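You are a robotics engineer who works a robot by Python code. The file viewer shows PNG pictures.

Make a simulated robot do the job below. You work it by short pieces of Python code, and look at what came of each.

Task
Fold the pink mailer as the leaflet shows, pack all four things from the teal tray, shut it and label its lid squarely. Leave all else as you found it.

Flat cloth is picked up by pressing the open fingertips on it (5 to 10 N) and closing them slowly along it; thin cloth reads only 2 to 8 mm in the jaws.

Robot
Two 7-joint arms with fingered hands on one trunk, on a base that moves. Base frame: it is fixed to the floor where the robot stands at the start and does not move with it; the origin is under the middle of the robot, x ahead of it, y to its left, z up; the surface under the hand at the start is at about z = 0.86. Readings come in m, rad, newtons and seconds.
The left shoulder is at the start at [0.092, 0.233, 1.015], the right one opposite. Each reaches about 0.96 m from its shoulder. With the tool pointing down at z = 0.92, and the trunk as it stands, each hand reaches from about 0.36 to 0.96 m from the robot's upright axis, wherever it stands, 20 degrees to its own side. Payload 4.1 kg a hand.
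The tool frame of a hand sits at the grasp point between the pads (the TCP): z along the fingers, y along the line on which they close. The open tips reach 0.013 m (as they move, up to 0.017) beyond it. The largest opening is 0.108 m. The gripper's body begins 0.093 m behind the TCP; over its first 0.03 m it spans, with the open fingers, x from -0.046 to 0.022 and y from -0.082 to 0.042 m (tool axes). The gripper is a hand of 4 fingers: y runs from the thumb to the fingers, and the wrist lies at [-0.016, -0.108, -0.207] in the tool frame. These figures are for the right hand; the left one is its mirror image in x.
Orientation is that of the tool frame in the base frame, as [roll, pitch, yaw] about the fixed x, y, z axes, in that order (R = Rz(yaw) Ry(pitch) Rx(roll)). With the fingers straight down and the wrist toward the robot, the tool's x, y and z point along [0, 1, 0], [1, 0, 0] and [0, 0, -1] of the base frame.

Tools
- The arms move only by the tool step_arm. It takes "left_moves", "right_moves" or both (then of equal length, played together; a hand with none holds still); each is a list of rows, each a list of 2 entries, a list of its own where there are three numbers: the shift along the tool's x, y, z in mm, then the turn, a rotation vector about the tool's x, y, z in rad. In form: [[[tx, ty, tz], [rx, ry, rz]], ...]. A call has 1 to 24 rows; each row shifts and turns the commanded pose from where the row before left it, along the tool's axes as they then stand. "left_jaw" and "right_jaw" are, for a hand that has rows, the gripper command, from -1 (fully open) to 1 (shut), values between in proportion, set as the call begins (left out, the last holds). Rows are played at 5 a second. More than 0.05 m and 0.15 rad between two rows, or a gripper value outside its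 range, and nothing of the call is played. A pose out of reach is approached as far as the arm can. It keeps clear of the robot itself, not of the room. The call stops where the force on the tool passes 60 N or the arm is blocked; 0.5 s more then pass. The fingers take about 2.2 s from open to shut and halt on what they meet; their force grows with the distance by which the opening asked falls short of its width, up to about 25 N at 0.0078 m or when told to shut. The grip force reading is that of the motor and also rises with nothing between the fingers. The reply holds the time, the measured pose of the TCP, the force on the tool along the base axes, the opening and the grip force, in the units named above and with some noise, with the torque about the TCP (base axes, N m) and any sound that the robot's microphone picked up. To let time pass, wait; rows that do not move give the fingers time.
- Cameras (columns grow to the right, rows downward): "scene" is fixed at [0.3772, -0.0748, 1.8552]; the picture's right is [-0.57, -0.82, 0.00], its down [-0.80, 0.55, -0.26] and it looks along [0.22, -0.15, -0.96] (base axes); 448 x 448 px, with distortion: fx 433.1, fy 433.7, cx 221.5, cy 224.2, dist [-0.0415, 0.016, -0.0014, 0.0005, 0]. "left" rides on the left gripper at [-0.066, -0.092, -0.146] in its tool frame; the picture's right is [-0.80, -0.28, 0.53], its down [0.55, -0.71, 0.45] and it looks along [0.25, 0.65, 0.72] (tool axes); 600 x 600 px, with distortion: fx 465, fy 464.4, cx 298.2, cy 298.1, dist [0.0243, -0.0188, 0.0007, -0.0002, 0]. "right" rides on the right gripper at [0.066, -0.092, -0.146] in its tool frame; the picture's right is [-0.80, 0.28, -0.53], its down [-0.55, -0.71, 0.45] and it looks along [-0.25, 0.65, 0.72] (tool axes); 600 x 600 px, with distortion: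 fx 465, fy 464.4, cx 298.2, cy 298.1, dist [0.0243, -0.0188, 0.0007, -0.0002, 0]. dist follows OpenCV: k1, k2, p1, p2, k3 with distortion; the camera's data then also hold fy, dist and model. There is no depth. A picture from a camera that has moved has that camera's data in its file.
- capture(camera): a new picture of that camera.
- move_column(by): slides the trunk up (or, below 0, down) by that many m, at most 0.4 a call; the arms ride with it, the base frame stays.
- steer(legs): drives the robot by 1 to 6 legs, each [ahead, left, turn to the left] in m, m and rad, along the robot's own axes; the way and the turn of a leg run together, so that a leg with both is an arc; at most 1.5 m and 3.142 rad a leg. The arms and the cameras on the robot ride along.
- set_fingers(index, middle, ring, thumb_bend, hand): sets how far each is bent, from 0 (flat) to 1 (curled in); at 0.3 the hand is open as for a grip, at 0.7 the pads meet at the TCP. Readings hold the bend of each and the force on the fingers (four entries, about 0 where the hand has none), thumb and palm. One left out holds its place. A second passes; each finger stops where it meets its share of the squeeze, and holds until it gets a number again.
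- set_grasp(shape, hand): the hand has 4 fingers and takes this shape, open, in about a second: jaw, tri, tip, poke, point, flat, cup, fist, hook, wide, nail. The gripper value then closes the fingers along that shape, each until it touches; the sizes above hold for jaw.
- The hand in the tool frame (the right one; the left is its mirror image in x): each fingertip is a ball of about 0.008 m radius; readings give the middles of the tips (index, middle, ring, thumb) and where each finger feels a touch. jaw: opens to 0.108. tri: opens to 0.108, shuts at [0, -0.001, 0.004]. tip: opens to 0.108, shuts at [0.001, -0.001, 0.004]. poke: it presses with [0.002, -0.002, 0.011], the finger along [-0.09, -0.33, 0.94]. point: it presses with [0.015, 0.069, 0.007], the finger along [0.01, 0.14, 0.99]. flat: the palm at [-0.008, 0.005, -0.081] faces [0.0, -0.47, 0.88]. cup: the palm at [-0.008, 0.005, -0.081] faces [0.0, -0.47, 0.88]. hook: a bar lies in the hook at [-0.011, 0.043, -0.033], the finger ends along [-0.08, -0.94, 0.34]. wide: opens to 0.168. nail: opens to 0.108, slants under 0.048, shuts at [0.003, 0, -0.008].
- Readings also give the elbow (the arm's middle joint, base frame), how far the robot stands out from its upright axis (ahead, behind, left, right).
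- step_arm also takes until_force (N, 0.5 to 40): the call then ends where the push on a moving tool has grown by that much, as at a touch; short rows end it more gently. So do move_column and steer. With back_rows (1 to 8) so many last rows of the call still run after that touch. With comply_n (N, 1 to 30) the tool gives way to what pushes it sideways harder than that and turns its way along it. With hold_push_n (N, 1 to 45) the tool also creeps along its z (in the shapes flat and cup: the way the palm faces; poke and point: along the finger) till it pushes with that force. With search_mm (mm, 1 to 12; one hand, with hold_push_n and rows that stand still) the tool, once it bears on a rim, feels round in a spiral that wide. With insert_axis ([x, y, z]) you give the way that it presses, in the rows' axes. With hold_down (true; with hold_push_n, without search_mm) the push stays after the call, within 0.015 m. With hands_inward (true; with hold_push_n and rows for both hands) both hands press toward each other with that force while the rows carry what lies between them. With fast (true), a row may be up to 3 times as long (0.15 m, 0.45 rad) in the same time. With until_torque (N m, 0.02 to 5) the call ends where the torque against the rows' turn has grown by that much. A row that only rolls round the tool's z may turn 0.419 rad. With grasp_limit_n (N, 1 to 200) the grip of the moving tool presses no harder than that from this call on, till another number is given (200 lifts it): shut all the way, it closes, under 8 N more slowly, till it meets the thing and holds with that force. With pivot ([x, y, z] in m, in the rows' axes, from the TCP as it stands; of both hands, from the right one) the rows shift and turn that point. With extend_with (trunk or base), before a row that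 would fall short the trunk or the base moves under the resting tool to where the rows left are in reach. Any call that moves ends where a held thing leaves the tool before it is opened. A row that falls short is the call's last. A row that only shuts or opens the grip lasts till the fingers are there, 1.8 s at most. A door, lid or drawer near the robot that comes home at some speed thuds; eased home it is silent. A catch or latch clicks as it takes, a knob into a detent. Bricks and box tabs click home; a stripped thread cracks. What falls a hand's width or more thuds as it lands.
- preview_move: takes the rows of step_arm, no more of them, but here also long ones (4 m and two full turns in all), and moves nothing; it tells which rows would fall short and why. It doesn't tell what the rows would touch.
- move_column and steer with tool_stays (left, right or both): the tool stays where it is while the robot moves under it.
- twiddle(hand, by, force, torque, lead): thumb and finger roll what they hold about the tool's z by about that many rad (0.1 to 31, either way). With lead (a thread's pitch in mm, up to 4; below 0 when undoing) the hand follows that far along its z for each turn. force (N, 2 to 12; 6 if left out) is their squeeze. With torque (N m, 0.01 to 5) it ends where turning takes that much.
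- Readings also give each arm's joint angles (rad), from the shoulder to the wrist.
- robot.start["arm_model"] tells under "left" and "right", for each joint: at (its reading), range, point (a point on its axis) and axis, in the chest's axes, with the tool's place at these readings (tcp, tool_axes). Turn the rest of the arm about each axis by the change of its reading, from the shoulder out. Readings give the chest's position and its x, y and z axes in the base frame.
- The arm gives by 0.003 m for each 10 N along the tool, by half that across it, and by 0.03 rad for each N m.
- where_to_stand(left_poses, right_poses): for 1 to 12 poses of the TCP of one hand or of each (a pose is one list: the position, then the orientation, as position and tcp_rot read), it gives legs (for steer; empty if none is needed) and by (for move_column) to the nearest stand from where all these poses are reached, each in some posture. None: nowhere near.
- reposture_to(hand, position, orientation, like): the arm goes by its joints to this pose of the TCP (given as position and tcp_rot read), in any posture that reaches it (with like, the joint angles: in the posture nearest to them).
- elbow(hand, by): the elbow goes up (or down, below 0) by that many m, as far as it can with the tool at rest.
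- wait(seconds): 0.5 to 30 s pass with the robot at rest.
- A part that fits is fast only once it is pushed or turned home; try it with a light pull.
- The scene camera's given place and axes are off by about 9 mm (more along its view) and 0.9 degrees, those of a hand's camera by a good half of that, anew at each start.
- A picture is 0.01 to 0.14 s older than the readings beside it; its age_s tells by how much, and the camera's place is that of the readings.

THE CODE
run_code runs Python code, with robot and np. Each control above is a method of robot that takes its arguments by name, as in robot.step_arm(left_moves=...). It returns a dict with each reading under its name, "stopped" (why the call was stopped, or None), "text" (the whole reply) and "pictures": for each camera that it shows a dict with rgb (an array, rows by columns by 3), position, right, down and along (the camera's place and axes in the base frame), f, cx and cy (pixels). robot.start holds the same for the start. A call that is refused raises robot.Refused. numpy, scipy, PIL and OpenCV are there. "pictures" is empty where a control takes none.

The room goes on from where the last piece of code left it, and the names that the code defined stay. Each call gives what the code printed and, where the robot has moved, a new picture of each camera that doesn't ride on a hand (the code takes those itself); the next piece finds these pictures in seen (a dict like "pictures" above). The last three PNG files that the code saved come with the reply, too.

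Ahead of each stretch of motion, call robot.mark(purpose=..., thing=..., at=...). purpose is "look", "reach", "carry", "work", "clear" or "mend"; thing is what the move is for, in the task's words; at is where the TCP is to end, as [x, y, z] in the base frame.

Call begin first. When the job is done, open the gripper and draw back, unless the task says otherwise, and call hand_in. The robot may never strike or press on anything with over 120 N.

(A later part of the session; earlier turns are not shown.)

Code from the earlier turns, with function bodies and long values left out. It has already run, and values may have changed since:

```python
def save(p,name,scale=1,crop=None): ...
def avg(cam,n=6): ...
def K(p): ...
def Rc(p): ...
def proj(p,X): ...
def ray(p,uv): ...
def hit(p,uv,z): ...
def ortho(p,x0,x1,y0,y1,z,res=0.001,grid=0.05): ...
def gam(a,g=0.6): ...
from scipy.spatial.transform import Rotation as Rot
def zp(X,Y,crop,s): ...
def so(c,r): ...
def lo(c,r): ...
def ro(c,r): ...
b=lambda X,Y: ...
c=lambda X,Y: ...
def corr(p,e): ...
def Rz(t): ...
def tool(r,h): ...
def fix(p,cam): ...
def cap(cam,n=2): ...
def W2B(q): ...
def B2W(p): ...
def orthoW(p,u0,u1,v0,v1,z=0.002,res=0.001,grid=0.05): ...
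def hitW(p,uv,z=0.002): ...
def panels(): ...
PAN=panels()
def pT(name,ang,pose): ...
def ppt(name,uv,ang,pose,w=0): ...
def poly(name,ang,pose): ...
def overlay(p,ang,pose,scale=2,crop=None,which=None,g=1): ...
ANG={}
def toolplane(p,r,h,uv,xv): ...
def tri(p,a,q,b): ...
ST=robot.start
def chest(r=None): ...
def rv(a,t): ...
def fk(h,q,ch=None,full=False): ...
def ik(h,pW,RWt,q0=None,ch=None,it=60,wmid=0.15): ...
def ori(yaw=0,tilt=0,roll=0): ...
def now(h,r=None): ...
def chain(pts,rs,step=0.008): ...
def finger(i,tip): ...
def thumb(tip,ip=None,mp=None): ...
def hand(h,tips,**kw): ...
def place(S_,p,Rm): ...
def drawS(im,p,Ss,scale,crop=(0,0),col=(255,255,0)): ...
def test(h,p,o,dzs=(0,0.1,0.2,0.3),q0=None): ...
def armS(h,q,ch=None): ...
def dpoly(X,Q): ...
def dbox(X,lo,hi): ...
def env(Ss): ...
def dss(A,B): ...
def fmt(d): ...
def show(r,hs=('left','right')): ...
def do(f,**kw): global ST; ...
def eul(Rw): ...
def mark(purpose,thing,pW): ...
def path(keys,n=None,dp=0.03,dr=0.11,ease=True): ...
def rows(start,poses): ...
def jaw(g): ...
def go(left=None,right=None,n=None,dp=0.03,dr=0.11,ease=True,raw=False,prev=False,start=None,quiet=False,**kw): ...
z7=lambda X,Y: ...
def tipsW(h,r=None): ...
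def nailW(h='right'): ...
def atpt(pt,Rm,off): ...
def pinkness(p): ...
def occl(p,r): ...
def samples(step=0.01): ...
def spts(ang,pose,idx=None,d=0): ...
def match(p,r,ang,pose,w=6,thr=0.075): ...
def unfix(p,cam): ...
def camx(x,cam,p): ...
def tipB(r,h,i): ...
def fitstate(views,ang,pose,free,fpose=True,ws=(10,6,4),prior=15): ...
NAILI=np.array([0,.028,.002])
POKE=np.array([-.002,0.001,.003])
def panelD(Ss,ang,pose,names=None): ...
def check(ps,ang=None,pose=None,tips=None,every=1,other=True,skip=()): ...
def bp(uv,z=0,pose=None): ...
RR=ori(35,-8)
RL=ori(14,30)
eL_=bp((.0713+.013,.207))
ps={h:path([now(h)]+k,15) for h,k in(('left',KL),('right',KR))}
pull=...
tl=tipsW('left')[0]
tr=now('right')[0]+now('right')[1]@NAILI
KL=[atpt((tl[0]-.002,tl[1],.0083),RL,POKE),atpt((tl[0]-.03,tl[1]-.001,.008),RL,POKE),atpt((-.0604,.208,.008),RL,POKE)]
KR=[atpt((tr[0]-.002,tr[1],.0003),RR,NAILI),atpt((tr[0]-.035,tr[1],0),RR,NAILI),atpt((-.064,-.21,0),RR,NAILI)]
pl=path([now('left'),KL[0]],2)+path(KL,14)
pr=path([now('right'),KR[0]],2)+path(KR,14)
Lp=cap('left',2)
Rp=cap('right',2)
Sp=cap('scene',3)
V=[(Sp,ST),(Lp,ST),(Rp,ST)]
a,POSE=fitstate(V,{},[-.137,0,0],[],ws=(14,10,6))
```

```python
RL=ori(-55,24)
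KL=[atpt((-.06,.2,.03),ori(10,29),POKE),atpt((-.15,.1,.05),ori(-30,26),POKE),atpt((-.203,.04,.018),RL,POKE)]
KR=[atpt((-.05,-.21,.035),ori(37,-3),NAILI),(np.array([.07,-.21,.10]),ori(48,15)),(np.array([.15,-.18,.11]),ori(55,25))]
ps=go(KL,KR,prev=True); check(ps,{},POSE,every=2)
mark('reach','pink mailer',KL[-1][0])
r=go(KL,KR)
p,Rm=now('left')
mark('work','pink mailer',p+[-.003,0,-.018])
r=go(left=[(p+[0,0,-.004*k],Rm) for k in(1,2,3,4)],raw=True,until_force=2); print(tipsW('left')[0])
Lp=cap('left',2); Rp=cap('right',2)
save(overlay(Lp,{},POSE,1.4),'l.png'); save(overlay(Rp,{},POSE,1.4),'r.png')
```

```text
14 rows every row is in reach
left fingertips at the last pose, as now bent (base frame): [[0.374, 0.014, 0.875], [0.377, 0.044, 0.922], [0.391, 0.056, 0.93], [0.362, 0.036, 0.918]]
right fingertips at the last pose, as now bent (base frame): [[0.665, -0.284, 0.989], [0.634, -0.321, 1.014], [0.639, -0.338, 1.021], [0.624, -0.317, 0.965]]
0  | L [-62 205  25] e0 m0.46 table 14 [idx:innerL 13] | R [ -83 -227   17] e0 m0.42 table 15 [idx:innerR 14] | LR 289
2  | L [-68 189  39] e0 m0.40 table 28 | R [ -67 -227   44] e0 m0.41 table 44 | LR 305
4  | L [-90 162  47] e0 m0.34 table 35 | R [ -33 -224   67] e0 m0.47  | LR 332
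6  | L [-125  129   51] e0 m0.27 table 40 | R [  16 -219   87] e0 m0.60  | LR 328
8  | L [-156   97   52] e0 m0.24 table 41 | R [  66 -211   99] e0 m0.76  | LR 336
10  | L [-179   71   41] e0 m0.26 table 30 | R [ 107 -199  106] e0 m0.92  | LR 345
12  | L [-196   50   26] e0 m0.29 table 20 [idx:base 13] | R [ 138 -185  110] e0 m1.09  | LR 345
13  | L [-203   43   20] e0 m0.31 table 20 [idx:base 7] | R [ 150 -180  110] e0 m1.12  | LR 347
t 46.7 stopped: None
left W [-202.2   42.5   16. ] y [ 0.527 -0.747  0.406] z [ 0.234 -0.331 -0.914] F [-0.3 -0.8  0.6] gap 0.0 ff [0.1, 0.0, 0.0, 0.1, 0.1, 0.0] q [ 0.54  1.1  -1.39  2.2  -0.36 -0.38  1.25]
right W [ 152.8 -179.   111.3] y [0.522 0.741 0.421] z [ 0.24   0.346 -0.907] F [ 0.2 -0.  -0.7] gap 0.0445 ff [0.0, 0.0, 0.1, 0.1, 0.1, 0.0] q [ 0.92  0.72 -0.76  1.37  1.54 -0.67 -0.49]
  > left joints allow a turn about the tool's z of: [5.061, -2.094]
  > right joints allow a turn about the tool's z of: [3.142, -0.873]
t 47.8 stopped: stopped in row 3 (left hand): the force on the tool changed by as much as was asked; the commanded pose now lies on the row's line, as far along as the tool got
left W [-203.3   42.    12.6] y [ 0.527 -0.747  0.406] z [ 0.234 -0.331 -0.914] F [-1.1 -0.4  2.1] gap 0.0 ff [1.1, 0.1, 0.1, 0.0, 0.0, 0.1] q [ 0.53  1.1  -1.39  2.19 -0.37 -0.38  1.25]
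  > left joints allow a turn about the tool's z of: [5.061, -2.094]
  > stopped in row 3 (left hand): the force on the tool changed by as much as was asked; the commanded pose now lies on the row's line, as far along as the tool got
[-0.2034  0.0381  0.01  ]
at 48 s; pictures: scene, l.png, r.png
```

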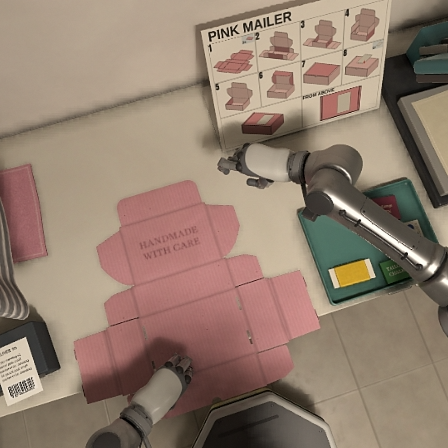

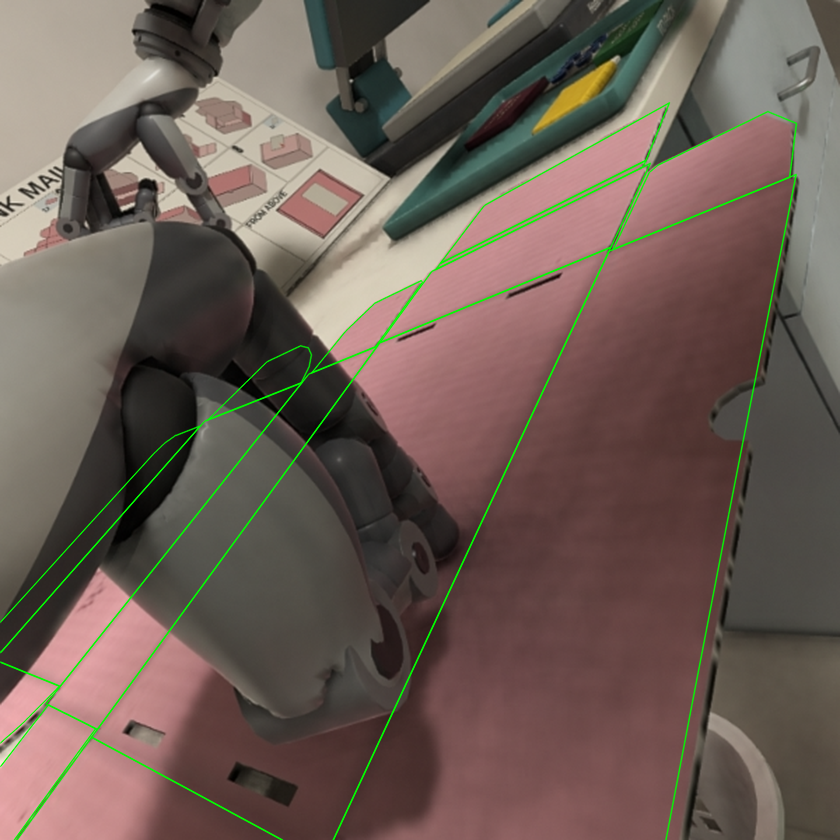

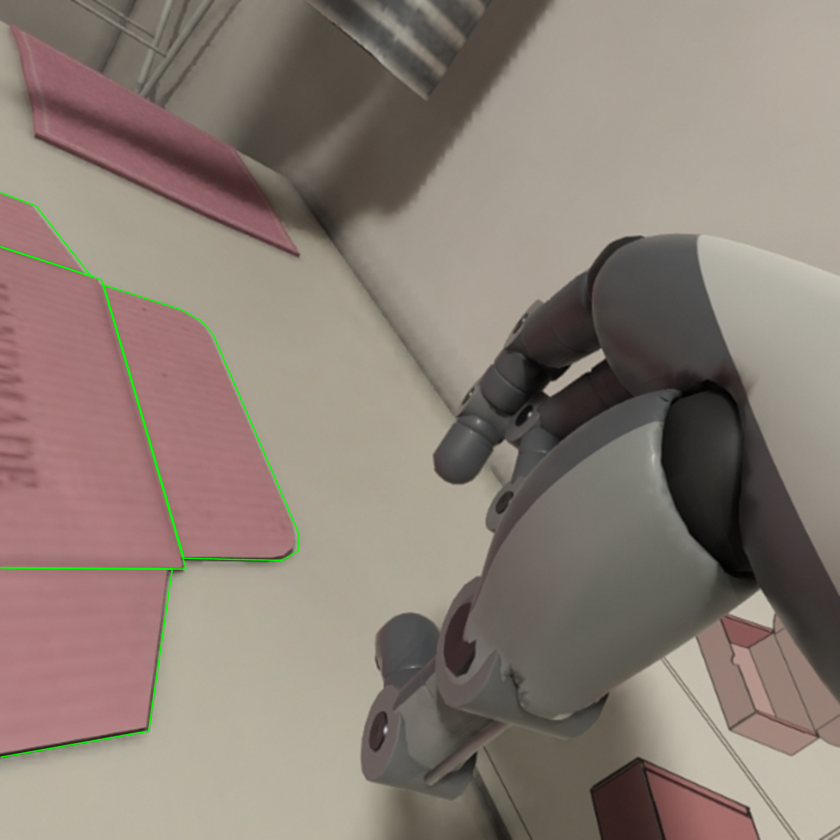

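```python
UE=-0.181
def pT(name,ang,pose):
    par,hp,ax,_=PAN[name]
    if par is None:
        T=np.eye(4); T[:3,:3]=Rz(pose[2]); T[:3,3]=[pose[0],pose[1],0.002]
        if ang.get('tip',0):
            U=np.eye(4); U[:3,:3]=rv((0,-1,0),np.radians(ang['tip'])); h=np.array([UE,0,0]); U[:3,3]=h-U[:3,:3]@h; T=U@T
        return T
    Rm=rv(ax,np.radians(ang.get(name,0))); h=np.r_[hp,0.]
    T=np.eye(4); T[:3,:3]=Rm; T[:3,3]=h-Rm@h; return pT(par,ang,pose)@T
p,Rm=now('left')
r=go(left=path([(p,Rm),(p+[-.002,0,-.011],Rm)],7)+[(p+[-.002,0,-.011],Rm)]*2,raw=True); print(tipsW('left')[0])
def look(n=2):
    global Lp,Rp,Sp,V
    Lp=cap('left',n); Rp=cap('right',n); Sp=cap('scene',n+1); V=[(Sp,ST),(Lp,ST),(Rp,ST)]
def view(ang=None,pose=None,crop=(70,160,360,448),g=1):
    ang=ANG if ang is None else ang; pose=POSE if pose is None else pose
    save(overlay(Lp,ang,pose,1.5,g=g),'l.png'); save(overlay(Rp,ang,pose,1.5,g=g),'r.png'); save(overlay(Sp,ang,pose,3.3,crop),'s.png')
look(); ANG={'tip':20,'back':-8,'lid':-4}; view()
```

```text
t 50.0 stopped: None
left W [-205.4   42.1    3.1] y [ 0.524 -0.748  0.406] z [ 0.233 -0.333 -0.914] F [ 0.1 -0.5  4.3] gap 0.0 ff [4.5, 0.0, 0.0, 0.0, 0.1, 0.1] q [ 0.5   1.08 -1.37  2.17 -0.39 -0.36  1.24]
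  > left joints allow a turn about the tool's z of: [5.061, -2.269]
[-0.2071  0.0388  0.0005]
at 50 s; pictures: scene, l.png, r.png, s.png
```

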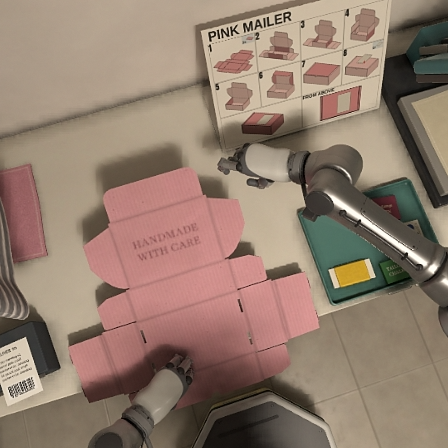

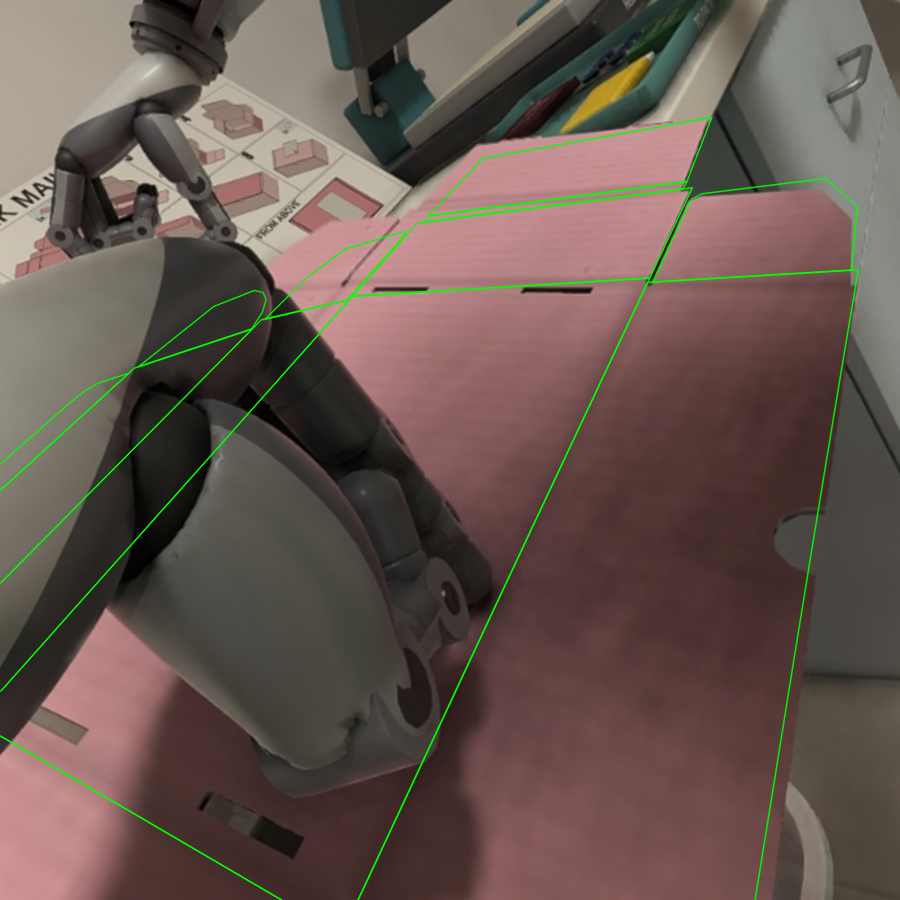

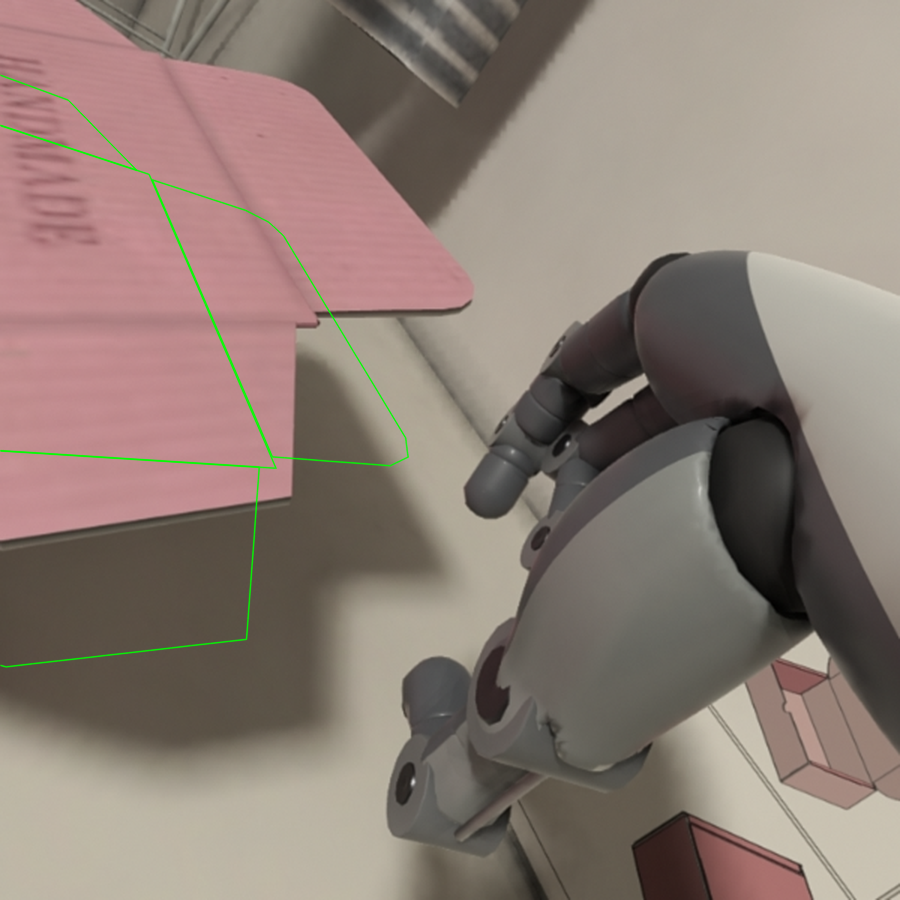

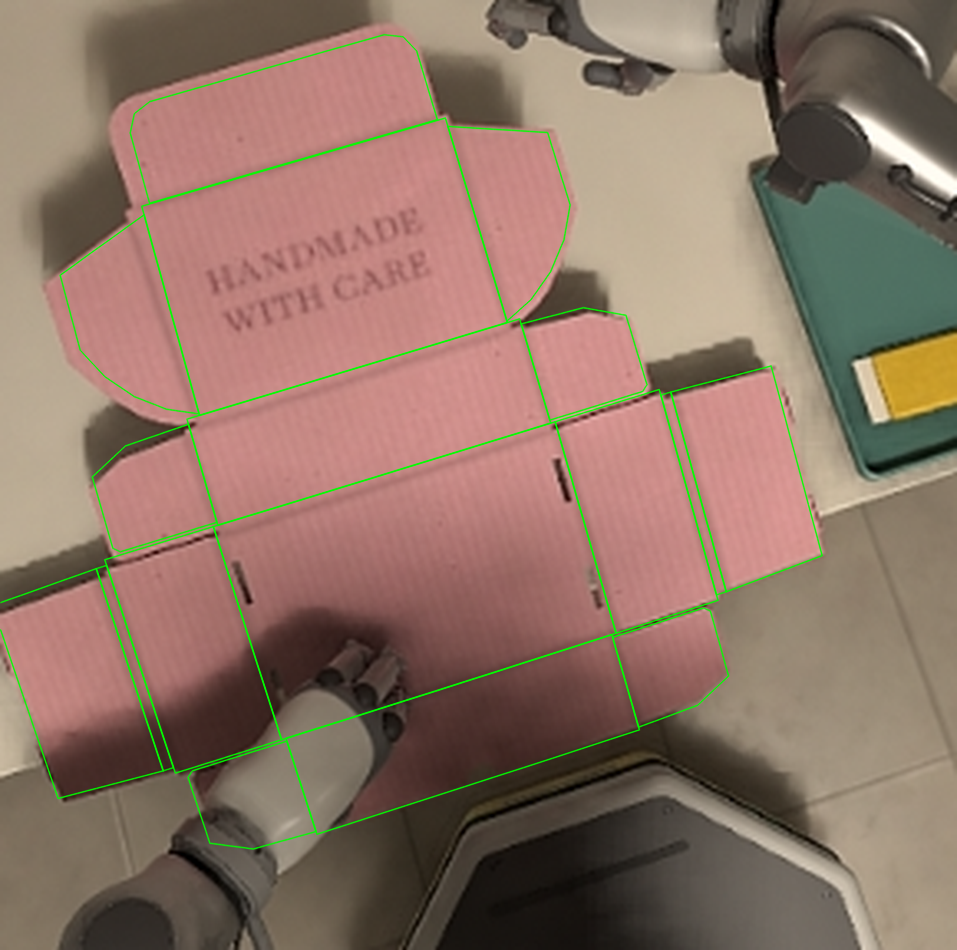

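```python
ANG,POSE=fitstate(V,{'tip':23,'back':-2,'lid':-2},POSE,['tip','back','lid','tuck','front','dustR','dustL','sideR','sideL'],ws=(20,14,8,5))
print(ppt('tuck',(.32,-.1),ANG,POSE),ppt('back',(.14,-.114),ANG,POSE)); view()
```

```text
n [164, 62, 48] pose [-138.5    1. ] 0.28 {'tip': '23.5±0.5', 'back': '-0.1±1.8', 'lid': '-1.2±2.1', 'tuck': '0.5±1.2', 'front': '2.6±1.0', 'dustR': '0.6±0.9', 'dustL': '-0.1±1.9', 'sideR': '1.1±0.3', 'sideL': '0.5±0.5'}
[ 0.1527 -0.0975  0.1428] [-0.0138 -0.1124  0.0746]
at 50 s; pictures: l.png, r.png, s.png
```

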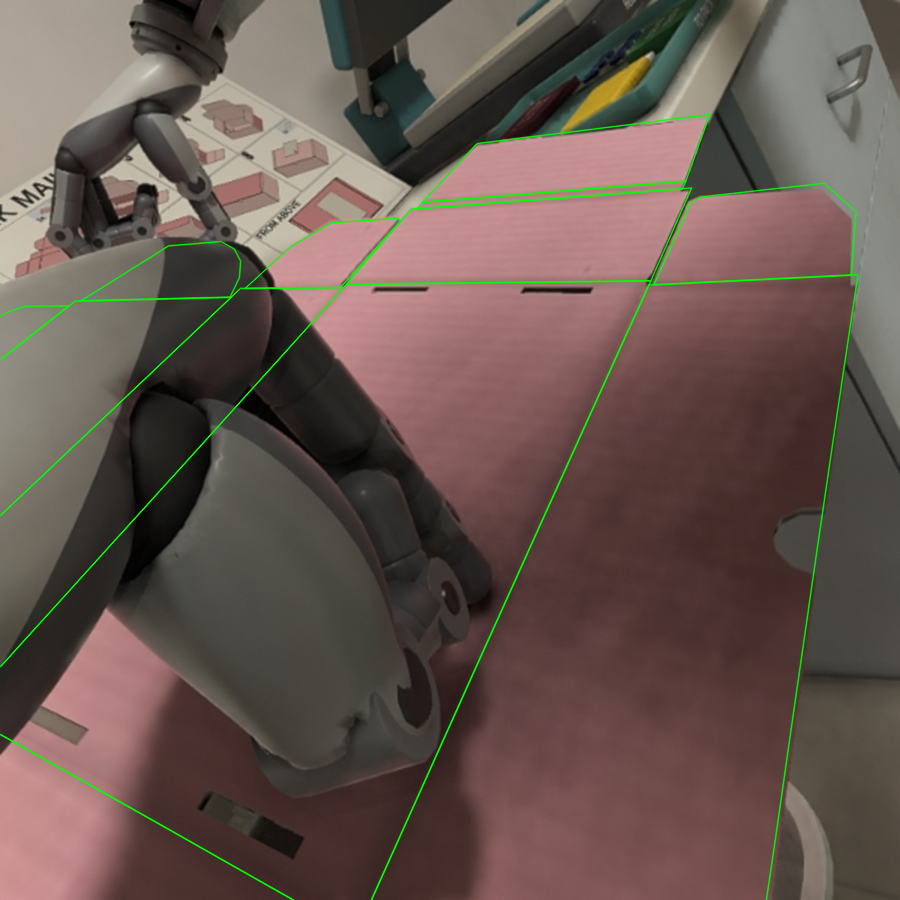

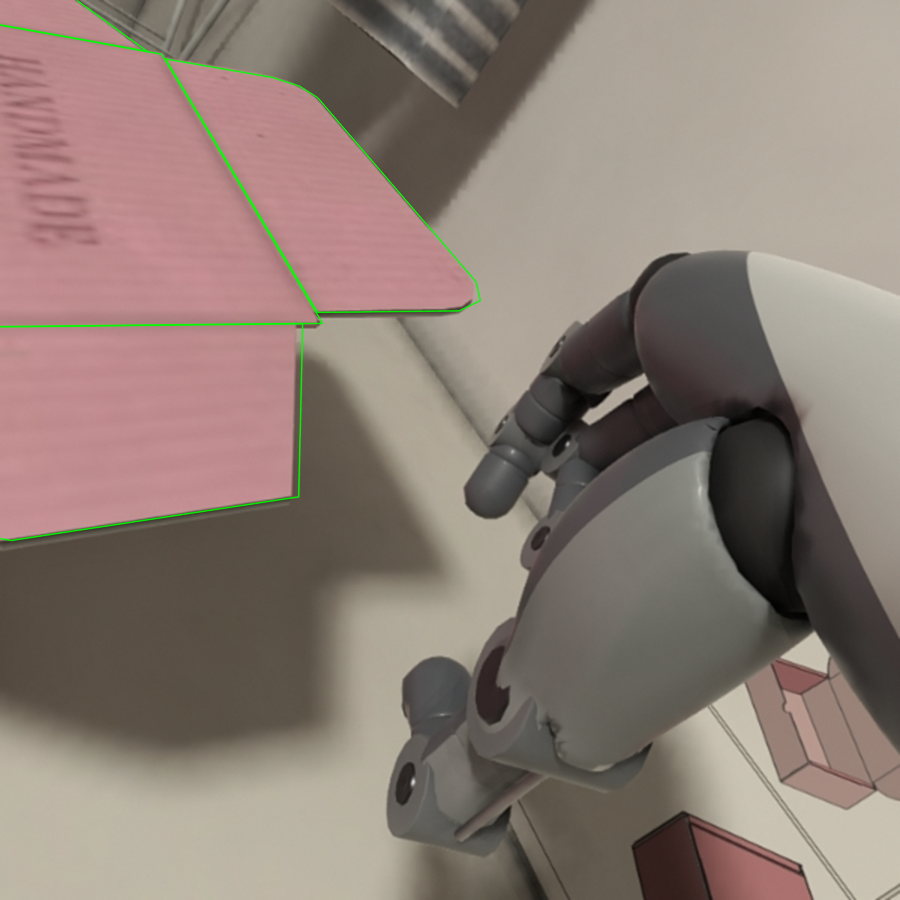

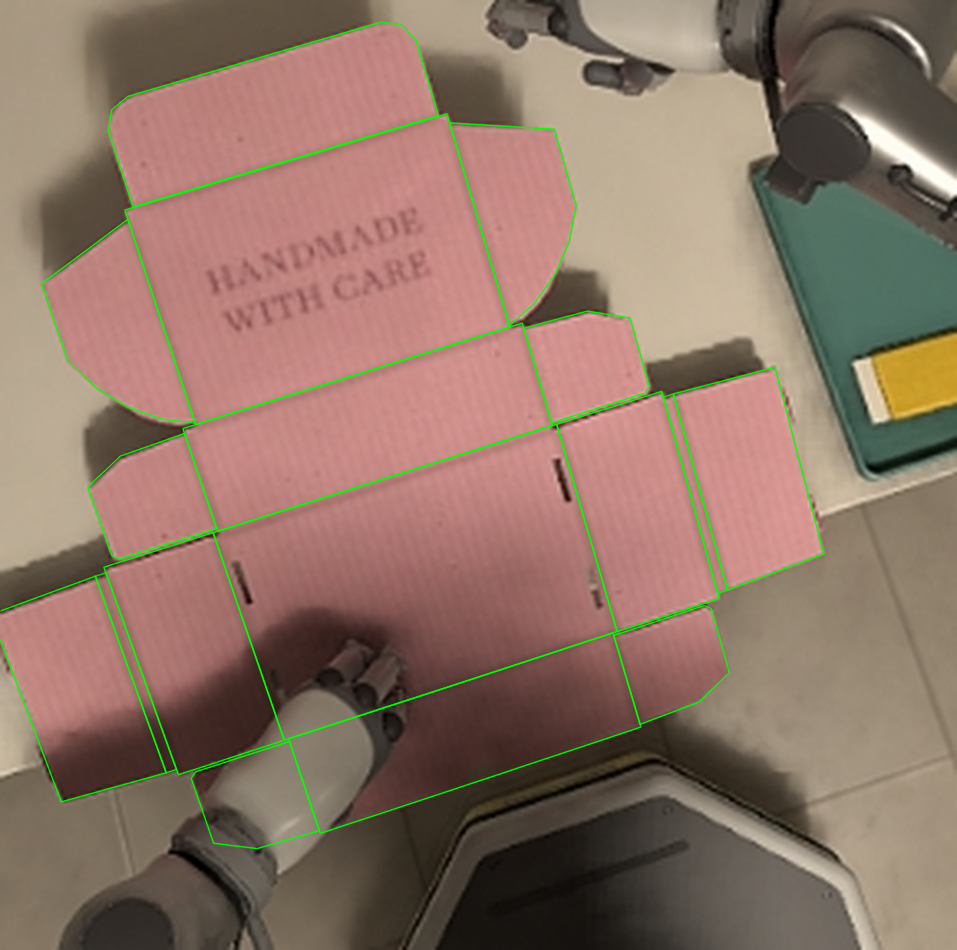

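```python
for n,uv,xv in(('ip',(448/1.5,597/1.5),-.014),('mp',(412/1.5,688/1.5),-.013)): print(n,toolplane(Lp,ST,'left',uv,xv))
def thumb(tip,ip=None,mp=None):
    tip=np.array(tip,float); a=np.array([0,-.029,-.103])
    if tip[2]<-.03: ip,mp=np.array([.004,-.017,-.024]),np.array([.003,-.036,-.051])
    elif tip[2]<-.005 and tip[1]>-.045: ip,mp=tip+[0,-.023,-.0105],np.array([0,-.044,-.052])+[0,(tip[1]+.03)*.5,0]
    else:
        ip=tip+[0,0.006*(-tip[1]-0.045)/0.016,-.024] if tip[1]<-.045 else tip+[0,-.011*(tip[1]+.045)/.036,-.023]; mp=ip*0.62+a*0.38
    return chain([a,mp,ip,tip],[.018,.013,.0105,.008])
HLp,tgL=hand('left',ST['left_fingertips']); P2=[-.1385,.001,0]
best=[]
for hd in(-20,-35,-50,-65,-80):
  for tl in(15,25,35):
    for ro in(0,-15,-30):
        Rm=ori(hd,tl,ro); p,_=atpt((-.142,.05,.01),Rm,POKE); Hh=place(HLp,p,Rm); q,e,er,mg,_=ik('left',p,Rm,ST['left_joint angles'],it=20)
        A=np.r_[Hh,armS('left',q)]; d=min(panelD(A,{'back':125},P2,['back','lid','tuck','dustL','earBL']).values()); lo=(Hh[tgL>0][:,2]-Hh[tgL>0][:,3]).min()
        best.append((round(d*1e3),round(lo*1e3),hd,tl,ro,round(mg,2),round(e*1e3)))
for b in sorted(best)[::-1][:22]: print(b)
```

```text
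ip [-0.014  -0.0236 -0.0323]
mp [-0.013  -0.0473 -0.054 ]
(9, 11, -20, 35, 0, np.float64(0.42), 0)
(9, 11, -20, 35, -30, np.float64(0.48), 0)
(8, 11, -20, 35, -15, np.float64(0.44), 0)
(1, 11, -35, 35, 0, np.float64(0.46), 0)
(-3, 11, -35, 35, -15, np.float64(0.5), 0)
(-3, 11, -35, 35, -30, np.float64(0.55), 0)
(-4, 15, -20, 25, -30, np.float64(0.42), 0)
(-5, 16, -20, 25, 0, np.float64(0.33), 0)
(-5, 16, -20, 25, -15, np.float64(0.36), 0)
(-10, 11, -50, 35, 0, np.float64(0.54), 0)
(-11, 11, -80, 35, -30, np.float64(0.98), 0)
(-13, 19, -80, 15, -30, np.float64(0.54), 0)
(-13, 16, -35, 25, 0, np.float64(0.36), 0)
(-14, 16, -80, 25, -15, np.float64(0.82), 0)
(-14, 15, -65, 25, -30, np.float64(0.77), 0)
(-15, 19, -65, 15, -30, np.float64(0.66), 0)
(-16, 21, -80, 15, -15, np.float64(0.59), 0)
(-16, 15, -80, 25, -30, np.float64(0.8), 0)
(-18, 16, -35, 25, -15, np.float64(0.42), 0)
(-18, 16, -50, 25, 0, np.float64(0.45), 0)
(-18, 15, -35, 25, -30, np.float64(0.5), 0)
(-18, 11, -50, 35, -15, np.float64(0.59), 0)
at 50 s; pictures: none, as the robot has not moved
```

```python
def thumb(tip,ip=None,mp=None):
    tip=np.array(tip,float); a=np.array([0,-.029,-.103])
    if tip[2]<-.03: ip,mp=np.array([.005,-.021,-.027]),np.array([.004,-.043,-.051])
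    elif tip[2]<-.005 and tip[1]>-.045: ip,mp=tip+[0,-.023,-.0105],np.array([0,-.044,-.052])+[0,(tip[1]+.03)*.5,0]
    else:
        ip=tip+[0,0.006*(-tip[1]-0.045)/0.016,-.024] if tip[1]<-.045 else tip+[0,-.011*(-tip[1]-.045)/-.036,-.023]; mp=ip*0.62+a*0.38
    return chain([a,mp,ip,tip],[.018,.013,.0105,.008])
def jawtips(g,h='right'):
    y=g/2+.008; s=g/.108; T=np.array([[.009,y,.004],[-.01,y,.004],[-.028,y,0],[.001-.008*s,-y,.003]]); return T*([-1,1,1] if h=='left' else 1)
def frame(y,z):
    y=np.array(y,float); z=np.array(z,float); z/=np.linalg.norm(z); y=y-z*(y@z); y/=np.linalg.norm(y); return np.c_[np.cross(y,z),y,z]
def fork(hinge,th,off,beta=25,rho=.155,v=-.102,lag=0):
    t=np.radians(th); er=np.array([np.cos(t),0,np.sin(t)]); no=np.array([np.sin(t),0,-np.cos(t)]); b=np.radians(beta)
    Rm=rv((0,1,0),np.radians(lag))@frame(no,np.array([0,np.cos(b),0])-np.sin(b)*er)
    return np.array([hinge[0],v,hinge[2]])+rho*er+off*no,Rm
H0=ppt('back',(.076,0),ANG,POSE); th0=ANG['tip']+ANG['back']+ANG['lid']*.6; print(H0,th0)
F0=fork(H0,th0,-.004,rho=.15); 
print('open in place',fmt(panelD(place(hand('right',jawtips(.108))[0],*now('right')),ANG,POSE,['tuck','dustR','lid'])))
Fb=(F0[0]-F0[1][:,2]*.10,F0[1])
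p,Rm=now('right'); Rh=Rot.from_rotvec(0.55*Rot.from_matrix(F0[1]@Rm.T).as_rotvec()).as_matrix()@Rm
KR=[(np.array([.135,-.235,.135]),Rh),Fb,(F0[0]-F0[1][:,2]*.05,F0[1]),F0]
ps=go(right=KR,prev=True,dr=.125); check(ps,ANG,POSE,tips={'right':jawtips(.05)},other=False)
```

```text
[-0.0731  0.0013  0.049 ] 22.607643271456833
open in place tuck 26 dustR 53 lid 48
Traceback (most recent call last):
  File "code32", line 23, in <module>
    ps=go(right=KR,prev=True,dr=.125); check(ps,ANG,POSE,tips={'right':jawtips(.05)},other=False)
  File "code13", line 24, in go
    if prev: print(len(list(mv.values())[0]),'rows',robot.preview_move(**mv)['text']); return ps
                                                    ~~~~~~~~~~~~~~~~~~^^^^^^
Refused: the rows must be a list of 1 to 24 entries
at 50 s; pictures: none, as the robot has not moved
```

```python
def slerp(Ra,Rb,s): return Rot.from_rotvec(s*Rot.from_matrix(Rb@Ra.T).as_rotvec()).as_matrix()@Ra
print(np.degrees(np.linalg.norm(Rot.from_matrix(F0[1]@Rm.T).as_rotvec())))
KR=[(np.array([.125,-.225,.13]),slerp(Rm,F0[1],.5)),(F0[0]-F0[1][:,2]*.09,slerp(Rm,F0[1],.94)),F0]
ps=go(right=KR,prev=True,n=24); print(max(np.linalg.norm(a[1]) for a in rows(now('right'),ps['right']))); check(ps,ANG,POSE,tips={'right':jawtips(.05)},other=False)
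```

```text
129.0881554195574
24 rows every row is in reach
right fingertips at the last pose, as now bent (base frame): [[0.598, -0.208, 0.944], [0.581, -0.248, 0.978], [0.565, -0.26, 0.976], [0.575, -0.203, 0.998]]
0.14551061988734704
0  | L [-205   42    3] table 19 [idx:base 1] | R [ 151 -184  113] e0 m1.11  | LR 355
1  | L [-205   42    3] table 19 [idx:base 1] | R [ 149 -189  115] e0 m1.12  | LR 355
2  | L [-205   42    3] table 19 [idx:base 1] | R [ 148 -195  117] e0 m1.13  | LR 355
3  | L [-205   42    3] table 19 [idx:base 1] | R [ 145 -201  119] e0 m1.14  | LR 355
4  | L [-205   42    3] table 19 [idx:base 1] | R [ 143 -206  121] e0 m1.14  | LR 355
5  | L [-205   42    3] table 19 [idx:base 1] | R [ 141 -211  123] e0 m1.15  | LR 355
6  | L [-205   42    3] table 19 [idx:base 1] | R [ 138 -216  125] e0 m1.11  | LR 355
7  | L [-205   42    3] table 19 [idx:base 1] | R [ 135 -219  127] e0 m1.06  | LR 355
8  | L [-205   42    3] table 19 [idx:base 1] | R [ 132 -222  129] e0 m1.01  | LR 355
9  | L [-205   42    3] table 19 [idx:base 1] | R [ 129 -224  130] e0 m0.96  | LR 355
10  | L [-205   42    3] table 19 [idx:base 1] | R [ 126 -225  130] e0 m0.91  | LR 355
11  | L [-205   42    3] table 19 [idx:base 1] | R [ 123 -225  130] e0 m0.86  | LR 355
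12  | L [-205   42    3] table 19 [idx:base 1] | R [ 120 -223  130] e0 m0.81  | LR 354
13  | L [-205   42    3] table 19 [idx:base 1] | R [ 118 -220  129] e0 m0.75  | LR 354
14  | L [-205   42    3] table 19 [idx:base 1] | R [ 115 -215  129] e0 m0.71  | LR 354
15  | L [-205   42    3] table 19 [idx:base 1] | R [ 112 -210  128] e0 m0.67  | LR 354
16  | L [-205   42    3] table 19 [idx:base 1] | R [ 109 -203  127] e0 m0.63  | LR 352
17  | L [-205   42    3] table 19 [idx:base 1] | R [ 106 -196  127] e0 m0.62  | LR 347
18  | L [-205   42    3] table 19 [idx:base 1] | R [ 102 -189  126] e0 m0.61  | LR 340
19  | L [-205   42    3] table 19 [idx:base 1] | R [  97 -180  125] e0 m0.61  | LR 332
20  | L [-205   42    3] table 19 [idx:base 1] | R [  90 -163  122] e0 m0.64  | LR 317
21  | L [-205   42    3] table 19 [idx:base 1] | R [  81 -142  118] e0 m0.67  | LR 298
22  | L [-205   42    3] table 19 [idx:base 1] | R [  72 -121  114] e0 m0.71  | LR 278
23  | L [-205   42    3] table 19 [idx:base 1] | R [  64 -102  110] e0 m0.74  [idx:dustR 12] [body:dustR 8] | LR 261
at 50 s; pictures: scene
```

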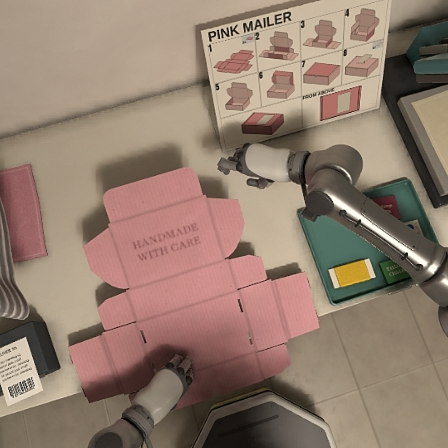

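```python
mark('reach','pink mailer',F0[0])
r=do(robot.set_grasp,shape='jaw',hand='right')
r=go(right=KR,n=24,right_jaw=jaw(.05)); print(r['right_fingertips'],r['right_bend'],tipsW('right'))
look(); ANG,POSE=fitstate(V,ANG,POSE,['tip','back','lid'],ws=(8,5)); view(g=.8)
```

```text
t 56.4 stopped: None
right W [  63.2 -103.3  110.1] y [ 0.39   0.    -0.921] z [-0.39   0.906 -0.165] F [0.1 0.1 0.2] gap 0.0498 ff [0.0, 0.0, 0.0, 0.0, 0.0, 0.0] q [ 1.06  0.64 -0.91  1.17  1.92 -1.21  1.46]
  > right joints allow a turn about the tool's z of: [0.524, -1.745]
[[0.0079, 0.0318, 0.0038], [-0.01, 0.0318, 0.0037], [-0.0279, 0.0332, 0.0004], [-0.0029, -0.0329, 0.0029]] [0.51, 0.52, 0.52, 0.52] [[ 0.0807 -0.0965  0.083 ]
 [ 0.0658 -0.1042  0.0767]
 [ 0.0527 -0.1148  0.0696]
 [ 0.0469 -0.1019  0.1389]]
n [157, 60, 56] pose [-139.1    0.9] 0.2 {'tip': '20.1±0.3', 'back': '5.9±1.7', 'lid': '-3.1±2.1'}
at 56 s; pictures: scene, l.png, r.png, s.png
```

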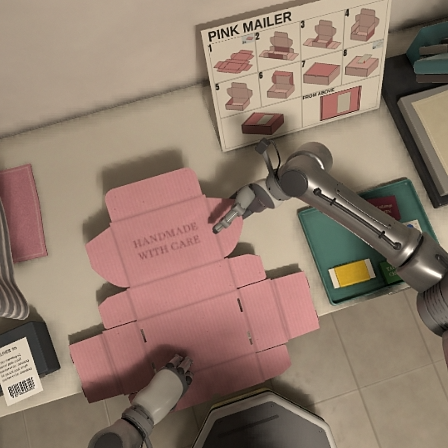

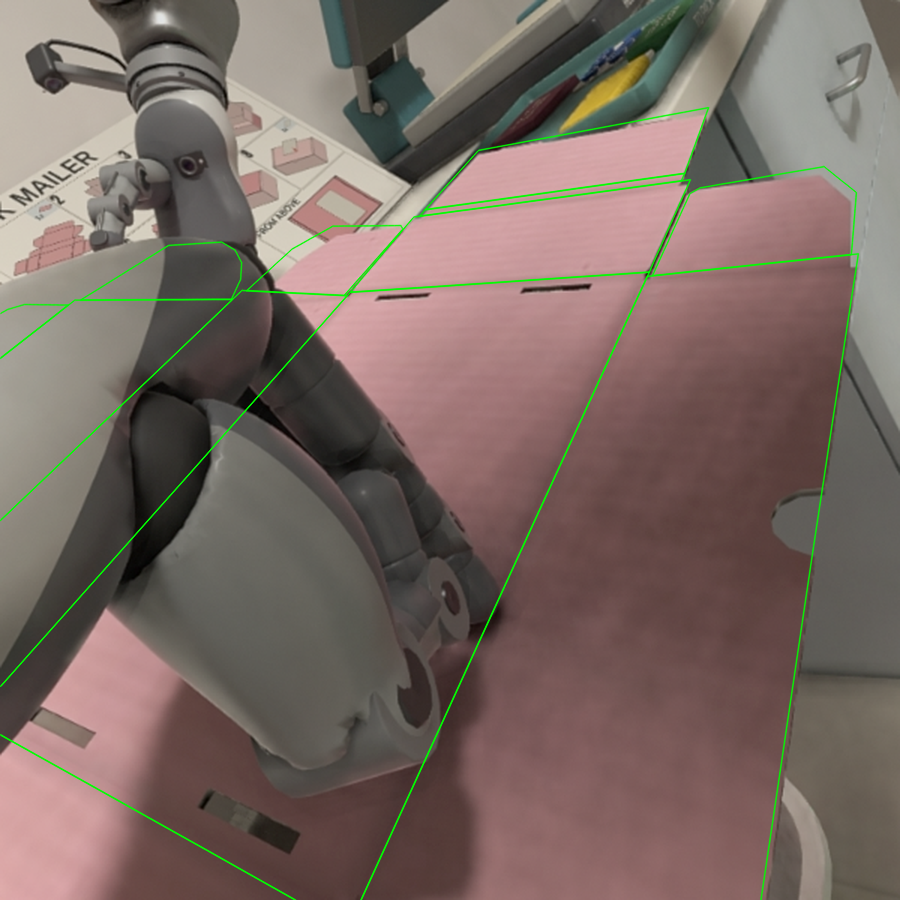

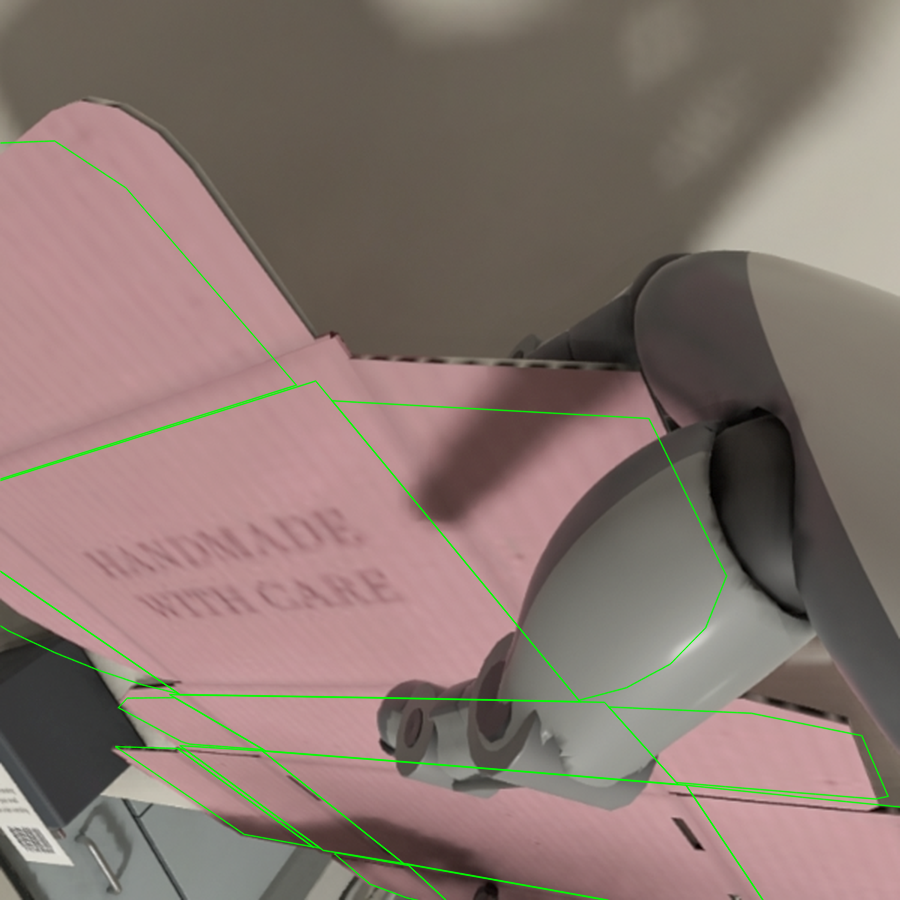

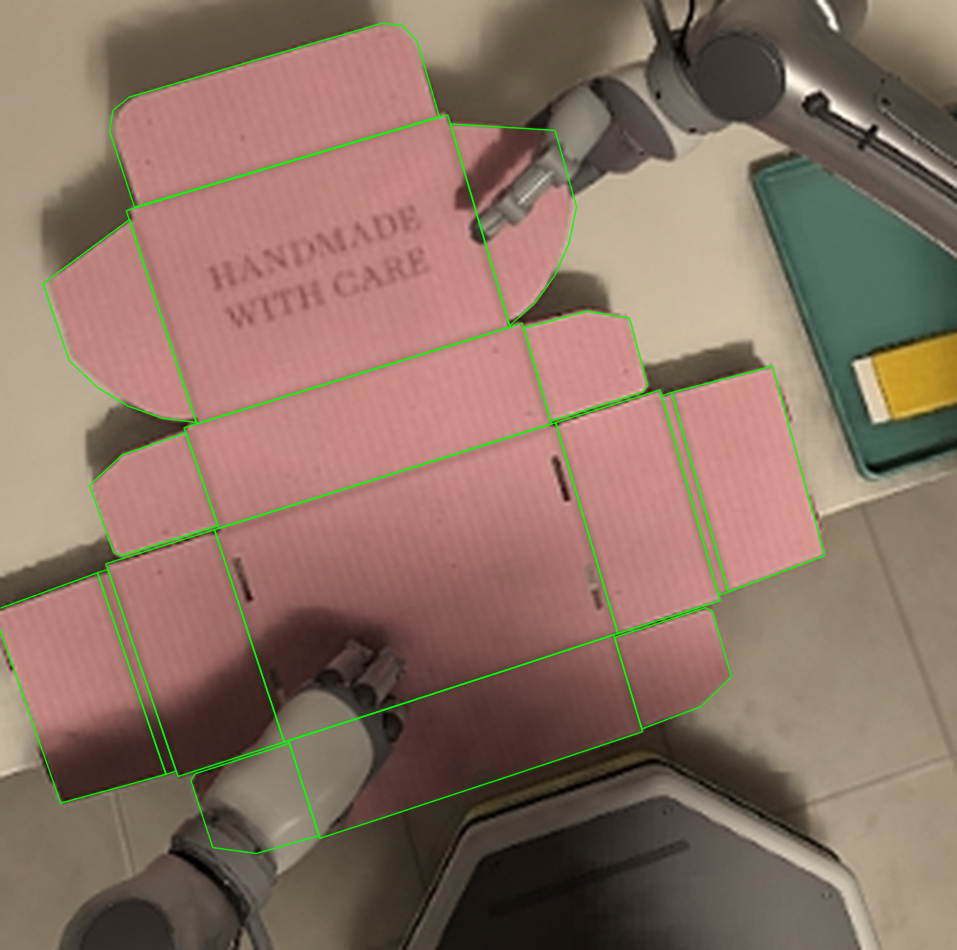

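```python
print(tipsW('left')[0],ST['left_fingertips'][0],ST['left_force'])
H1=np.array([-.0625,0,.002]); RL=ori(-22,28); p,Rm=now('left')
KL=[atpt((-.2,.041,.016),slerp(Rm,RL,.3),POKE),atpt((-.165,.044,.029),slerp(Rm,RL,.8),POKE),atpt((-.151,.045,.021),RL,POKE),atpt((-.15,.045,.011),RL,POKE)]
KR=[fork(H1,35,-.027,rho=.156)]
ps=go(KL,KR,prev=True,n=14); check({h:ps[h][-1:] for h in ps},{'back':35},P2)
arc=[fork(H1,t,-.027,rho=.155,beta=25+(t-35)*.08,lag=(t-35)*.12) for t in np.arange(41,126,6)]
check({'right':arc,'left':[KL[-1]]*len(arc)},[{'back':t} for t in np.arange(41,126,6)],P2,every=2)
```

```text
[-0.2125  0.0465 -0.0003] [-0.0038, -0.0081, -0.0011] [-1.2, 0.8, 2.2]
14 rows every row is in reach
left fingertips at the last pose, as now bent (base frame): [[0.417, 0.01, 0.87], [0.41, 0.033, 0.915], [0.415, 0.051, 0.922], [0.403, 0.019, 0.911]]
right fingertips at the last pose, as now bent (base frame): [[0.598, -0.192, 0.95], [0.583, -0.196, 0.941], [0.568, -0.203, 0.932], [0.553, -0.184, 0.998]]
0  | L [-151   48   13] e0 m0.34 table 2 [idx:base 0] [thb:base 15] | R [  50 -102  114] e0 m0.99  [idx:dustR -4] [mid:dustR -4] [rng:dustR -2] [body:dustR 3] | LR 214
0  | L [-151   48   13] e0 m0.34 table 2 [idx:base 0] [thb:base 15] | R [  37 -102  124] e0 m0.97  [idx:dustR -5] [mid:dustR -4] [rng:dustR -2] [body:dustR 2] | LR 206
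2  | L [-151   48   13] e0 m0.34 table 2 [idx:base 0] [thb:base 15] | R [   9 -102  142] e0 m0.74  [idx:dustR -4] [mid:lid -4] [rng:dustR -3] [body:dustR 2] | LR 193
4  | L [-151   48   13] e0 m0.34 table 2 [idx:base 0] [thb:base 15] | R [ -21 -102  154] e0 m0.54  [idx:dustR -3] [mid:lid -4] [rng:dustR -3] [body:dustR 1] | LR 176
6  | L [-151   48   13] e0 m0.34 table 2 [idx:base 0] [thb:base 15] | R [ -54 -102  159] e0 m0.39  [idx:lid -3] [mid:lid -4] [rng:dustR -4] [body:dustR 1] | LR 158
8  | L [-151   48   13] e0 m0.34 table 2 [idx:base 0] [thb:base 15] | R [ -87 -102  157] e0 m0.29  [idx:lid -3] [mid:lid -5] [rng:dustR -5] [body:dustR 1] | LR 142
10  | L [-151   48   13] e0 m0.34 table 2 [idx:base 0] [thb:base 15] | R [-119 -102  149] e0 m0.23  [idx:lid -3] [mid:lid -5] [rng:dustR -5] [body:dustR 1] | LR 131
12  | L [-151   48   13] e0 m0.34 table 2 [idx:base 0] [thb:base 15] | R [-148 -102  134] e0 m0.22  [idx:lid -3] [mid:lid -5] [rng:dustR -6] [body:dustR 1] | LR 126
14  | L [-151   48   13] e0 m0.33 table 2 [idx:base 0] [mid:lid 10] [rng:lid 8] [thb:base 15] [body:lid 4] | R [-174 -102  113] e0 m0.26  [idx:lid -3] [mid:lid -6] [rng:dustR -7] [body:dustR 1] | LR 122
at 56 s; pictures: scene
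```

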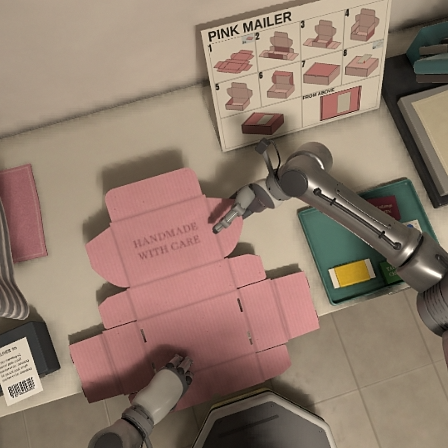

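```python
KR=[fork(H1,35,-.026,rho=.156,v=-.104)]
mark('work','pink mailer',KL[-1][0])
r=go(KL,KR,n=14); print(tipsW('left')[0],r['left_fingertips'][0])
r=do(robot.step_arm,left_moves=[[[0,0,0],[0,0,0]]]*3,hold_push_n=18,hold_down=True); show(r); print(tipsW('left')[0],r['left_fingertips'][0])
look(); ANG,POSE=fitstate(V,{'back':35},POSE,['tip','back','lid','dustR'],ws=(16,10,6)); view(g=.8)
```

```text
t 59.6 stopped: None
left W [-152.9   48.8   18.9] y [ 0.814 -0.33   0.477] z [ 0.442 -0.18  -0.879] F [-1.9  1.7 10.1] gap 0.0 ff [10.7, 0.1, 0.1, 0.1, 0.1, 0.0] q [ 0.36  0.85 -1.24  2.19 -0.54 -0.97  1.4 ]
right W [  47.8 -102.   111.1] y [ 0.571  0.002 -0.821] z [-0.347  0.907 -0.24 ] F [ 1.  -0.5 -2.4] gap 0.0508 ff [1.1, 0.4, 0.1, 0.0, 0.1, 0.0] q [ 1.    0.74 -0.94  1.42  1.8  -1.    1.48]
  > left joints allow a turn about the tool's z of: [4.363, -1.92]
  > right joints allow a turn about the tool's z of: [1.047, -1.745]
[-0.1506  0.0463  0.016 ] [-0.0014, 0.0013, 0.004]
t 60.7 stopped: None
left W [-150.6   47.9   16.6] y [ 0.814 -0.329  0.479] z [ 0.443 -0.182 -0.878] F [-1.9  0.8 13.8] gap 0.0 ff [14.0, 0.1, 0.0, 0.0, 0.0, 0.1] q [ 0.35  0.85 -1.23  2.18 -0.55 -0.96  1.41]
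right W [  49.  -103.1  111.6] y [ 0.57   0.002 -0.821] z [-0.349  0.906 -0.24 ] F [ 0.7  0.  -1.6] gap 0.0504 ff [1.5, 0.6, 0.1, 0.0, 0.0, 0.0] q [ 1.    0.74 -0.94  1.42  1.8  -1.    1.48]
  > left joints allow a turn about the tool's z of: [4.363, -1.92]
[-0.149   0.0458  0.0144] [-0.0013, 0.001, 0.003]
n [158, 55, 73] pose [-156.6    1.9] 0.43 {'tip': '8.0±0.3', 'back': '17.6±1.2', 'lid': '5.2±1.4', 'dustR': '-1.2±2.7'}
at 61 s; pictures: scene, l.png, r.png, s.png
```

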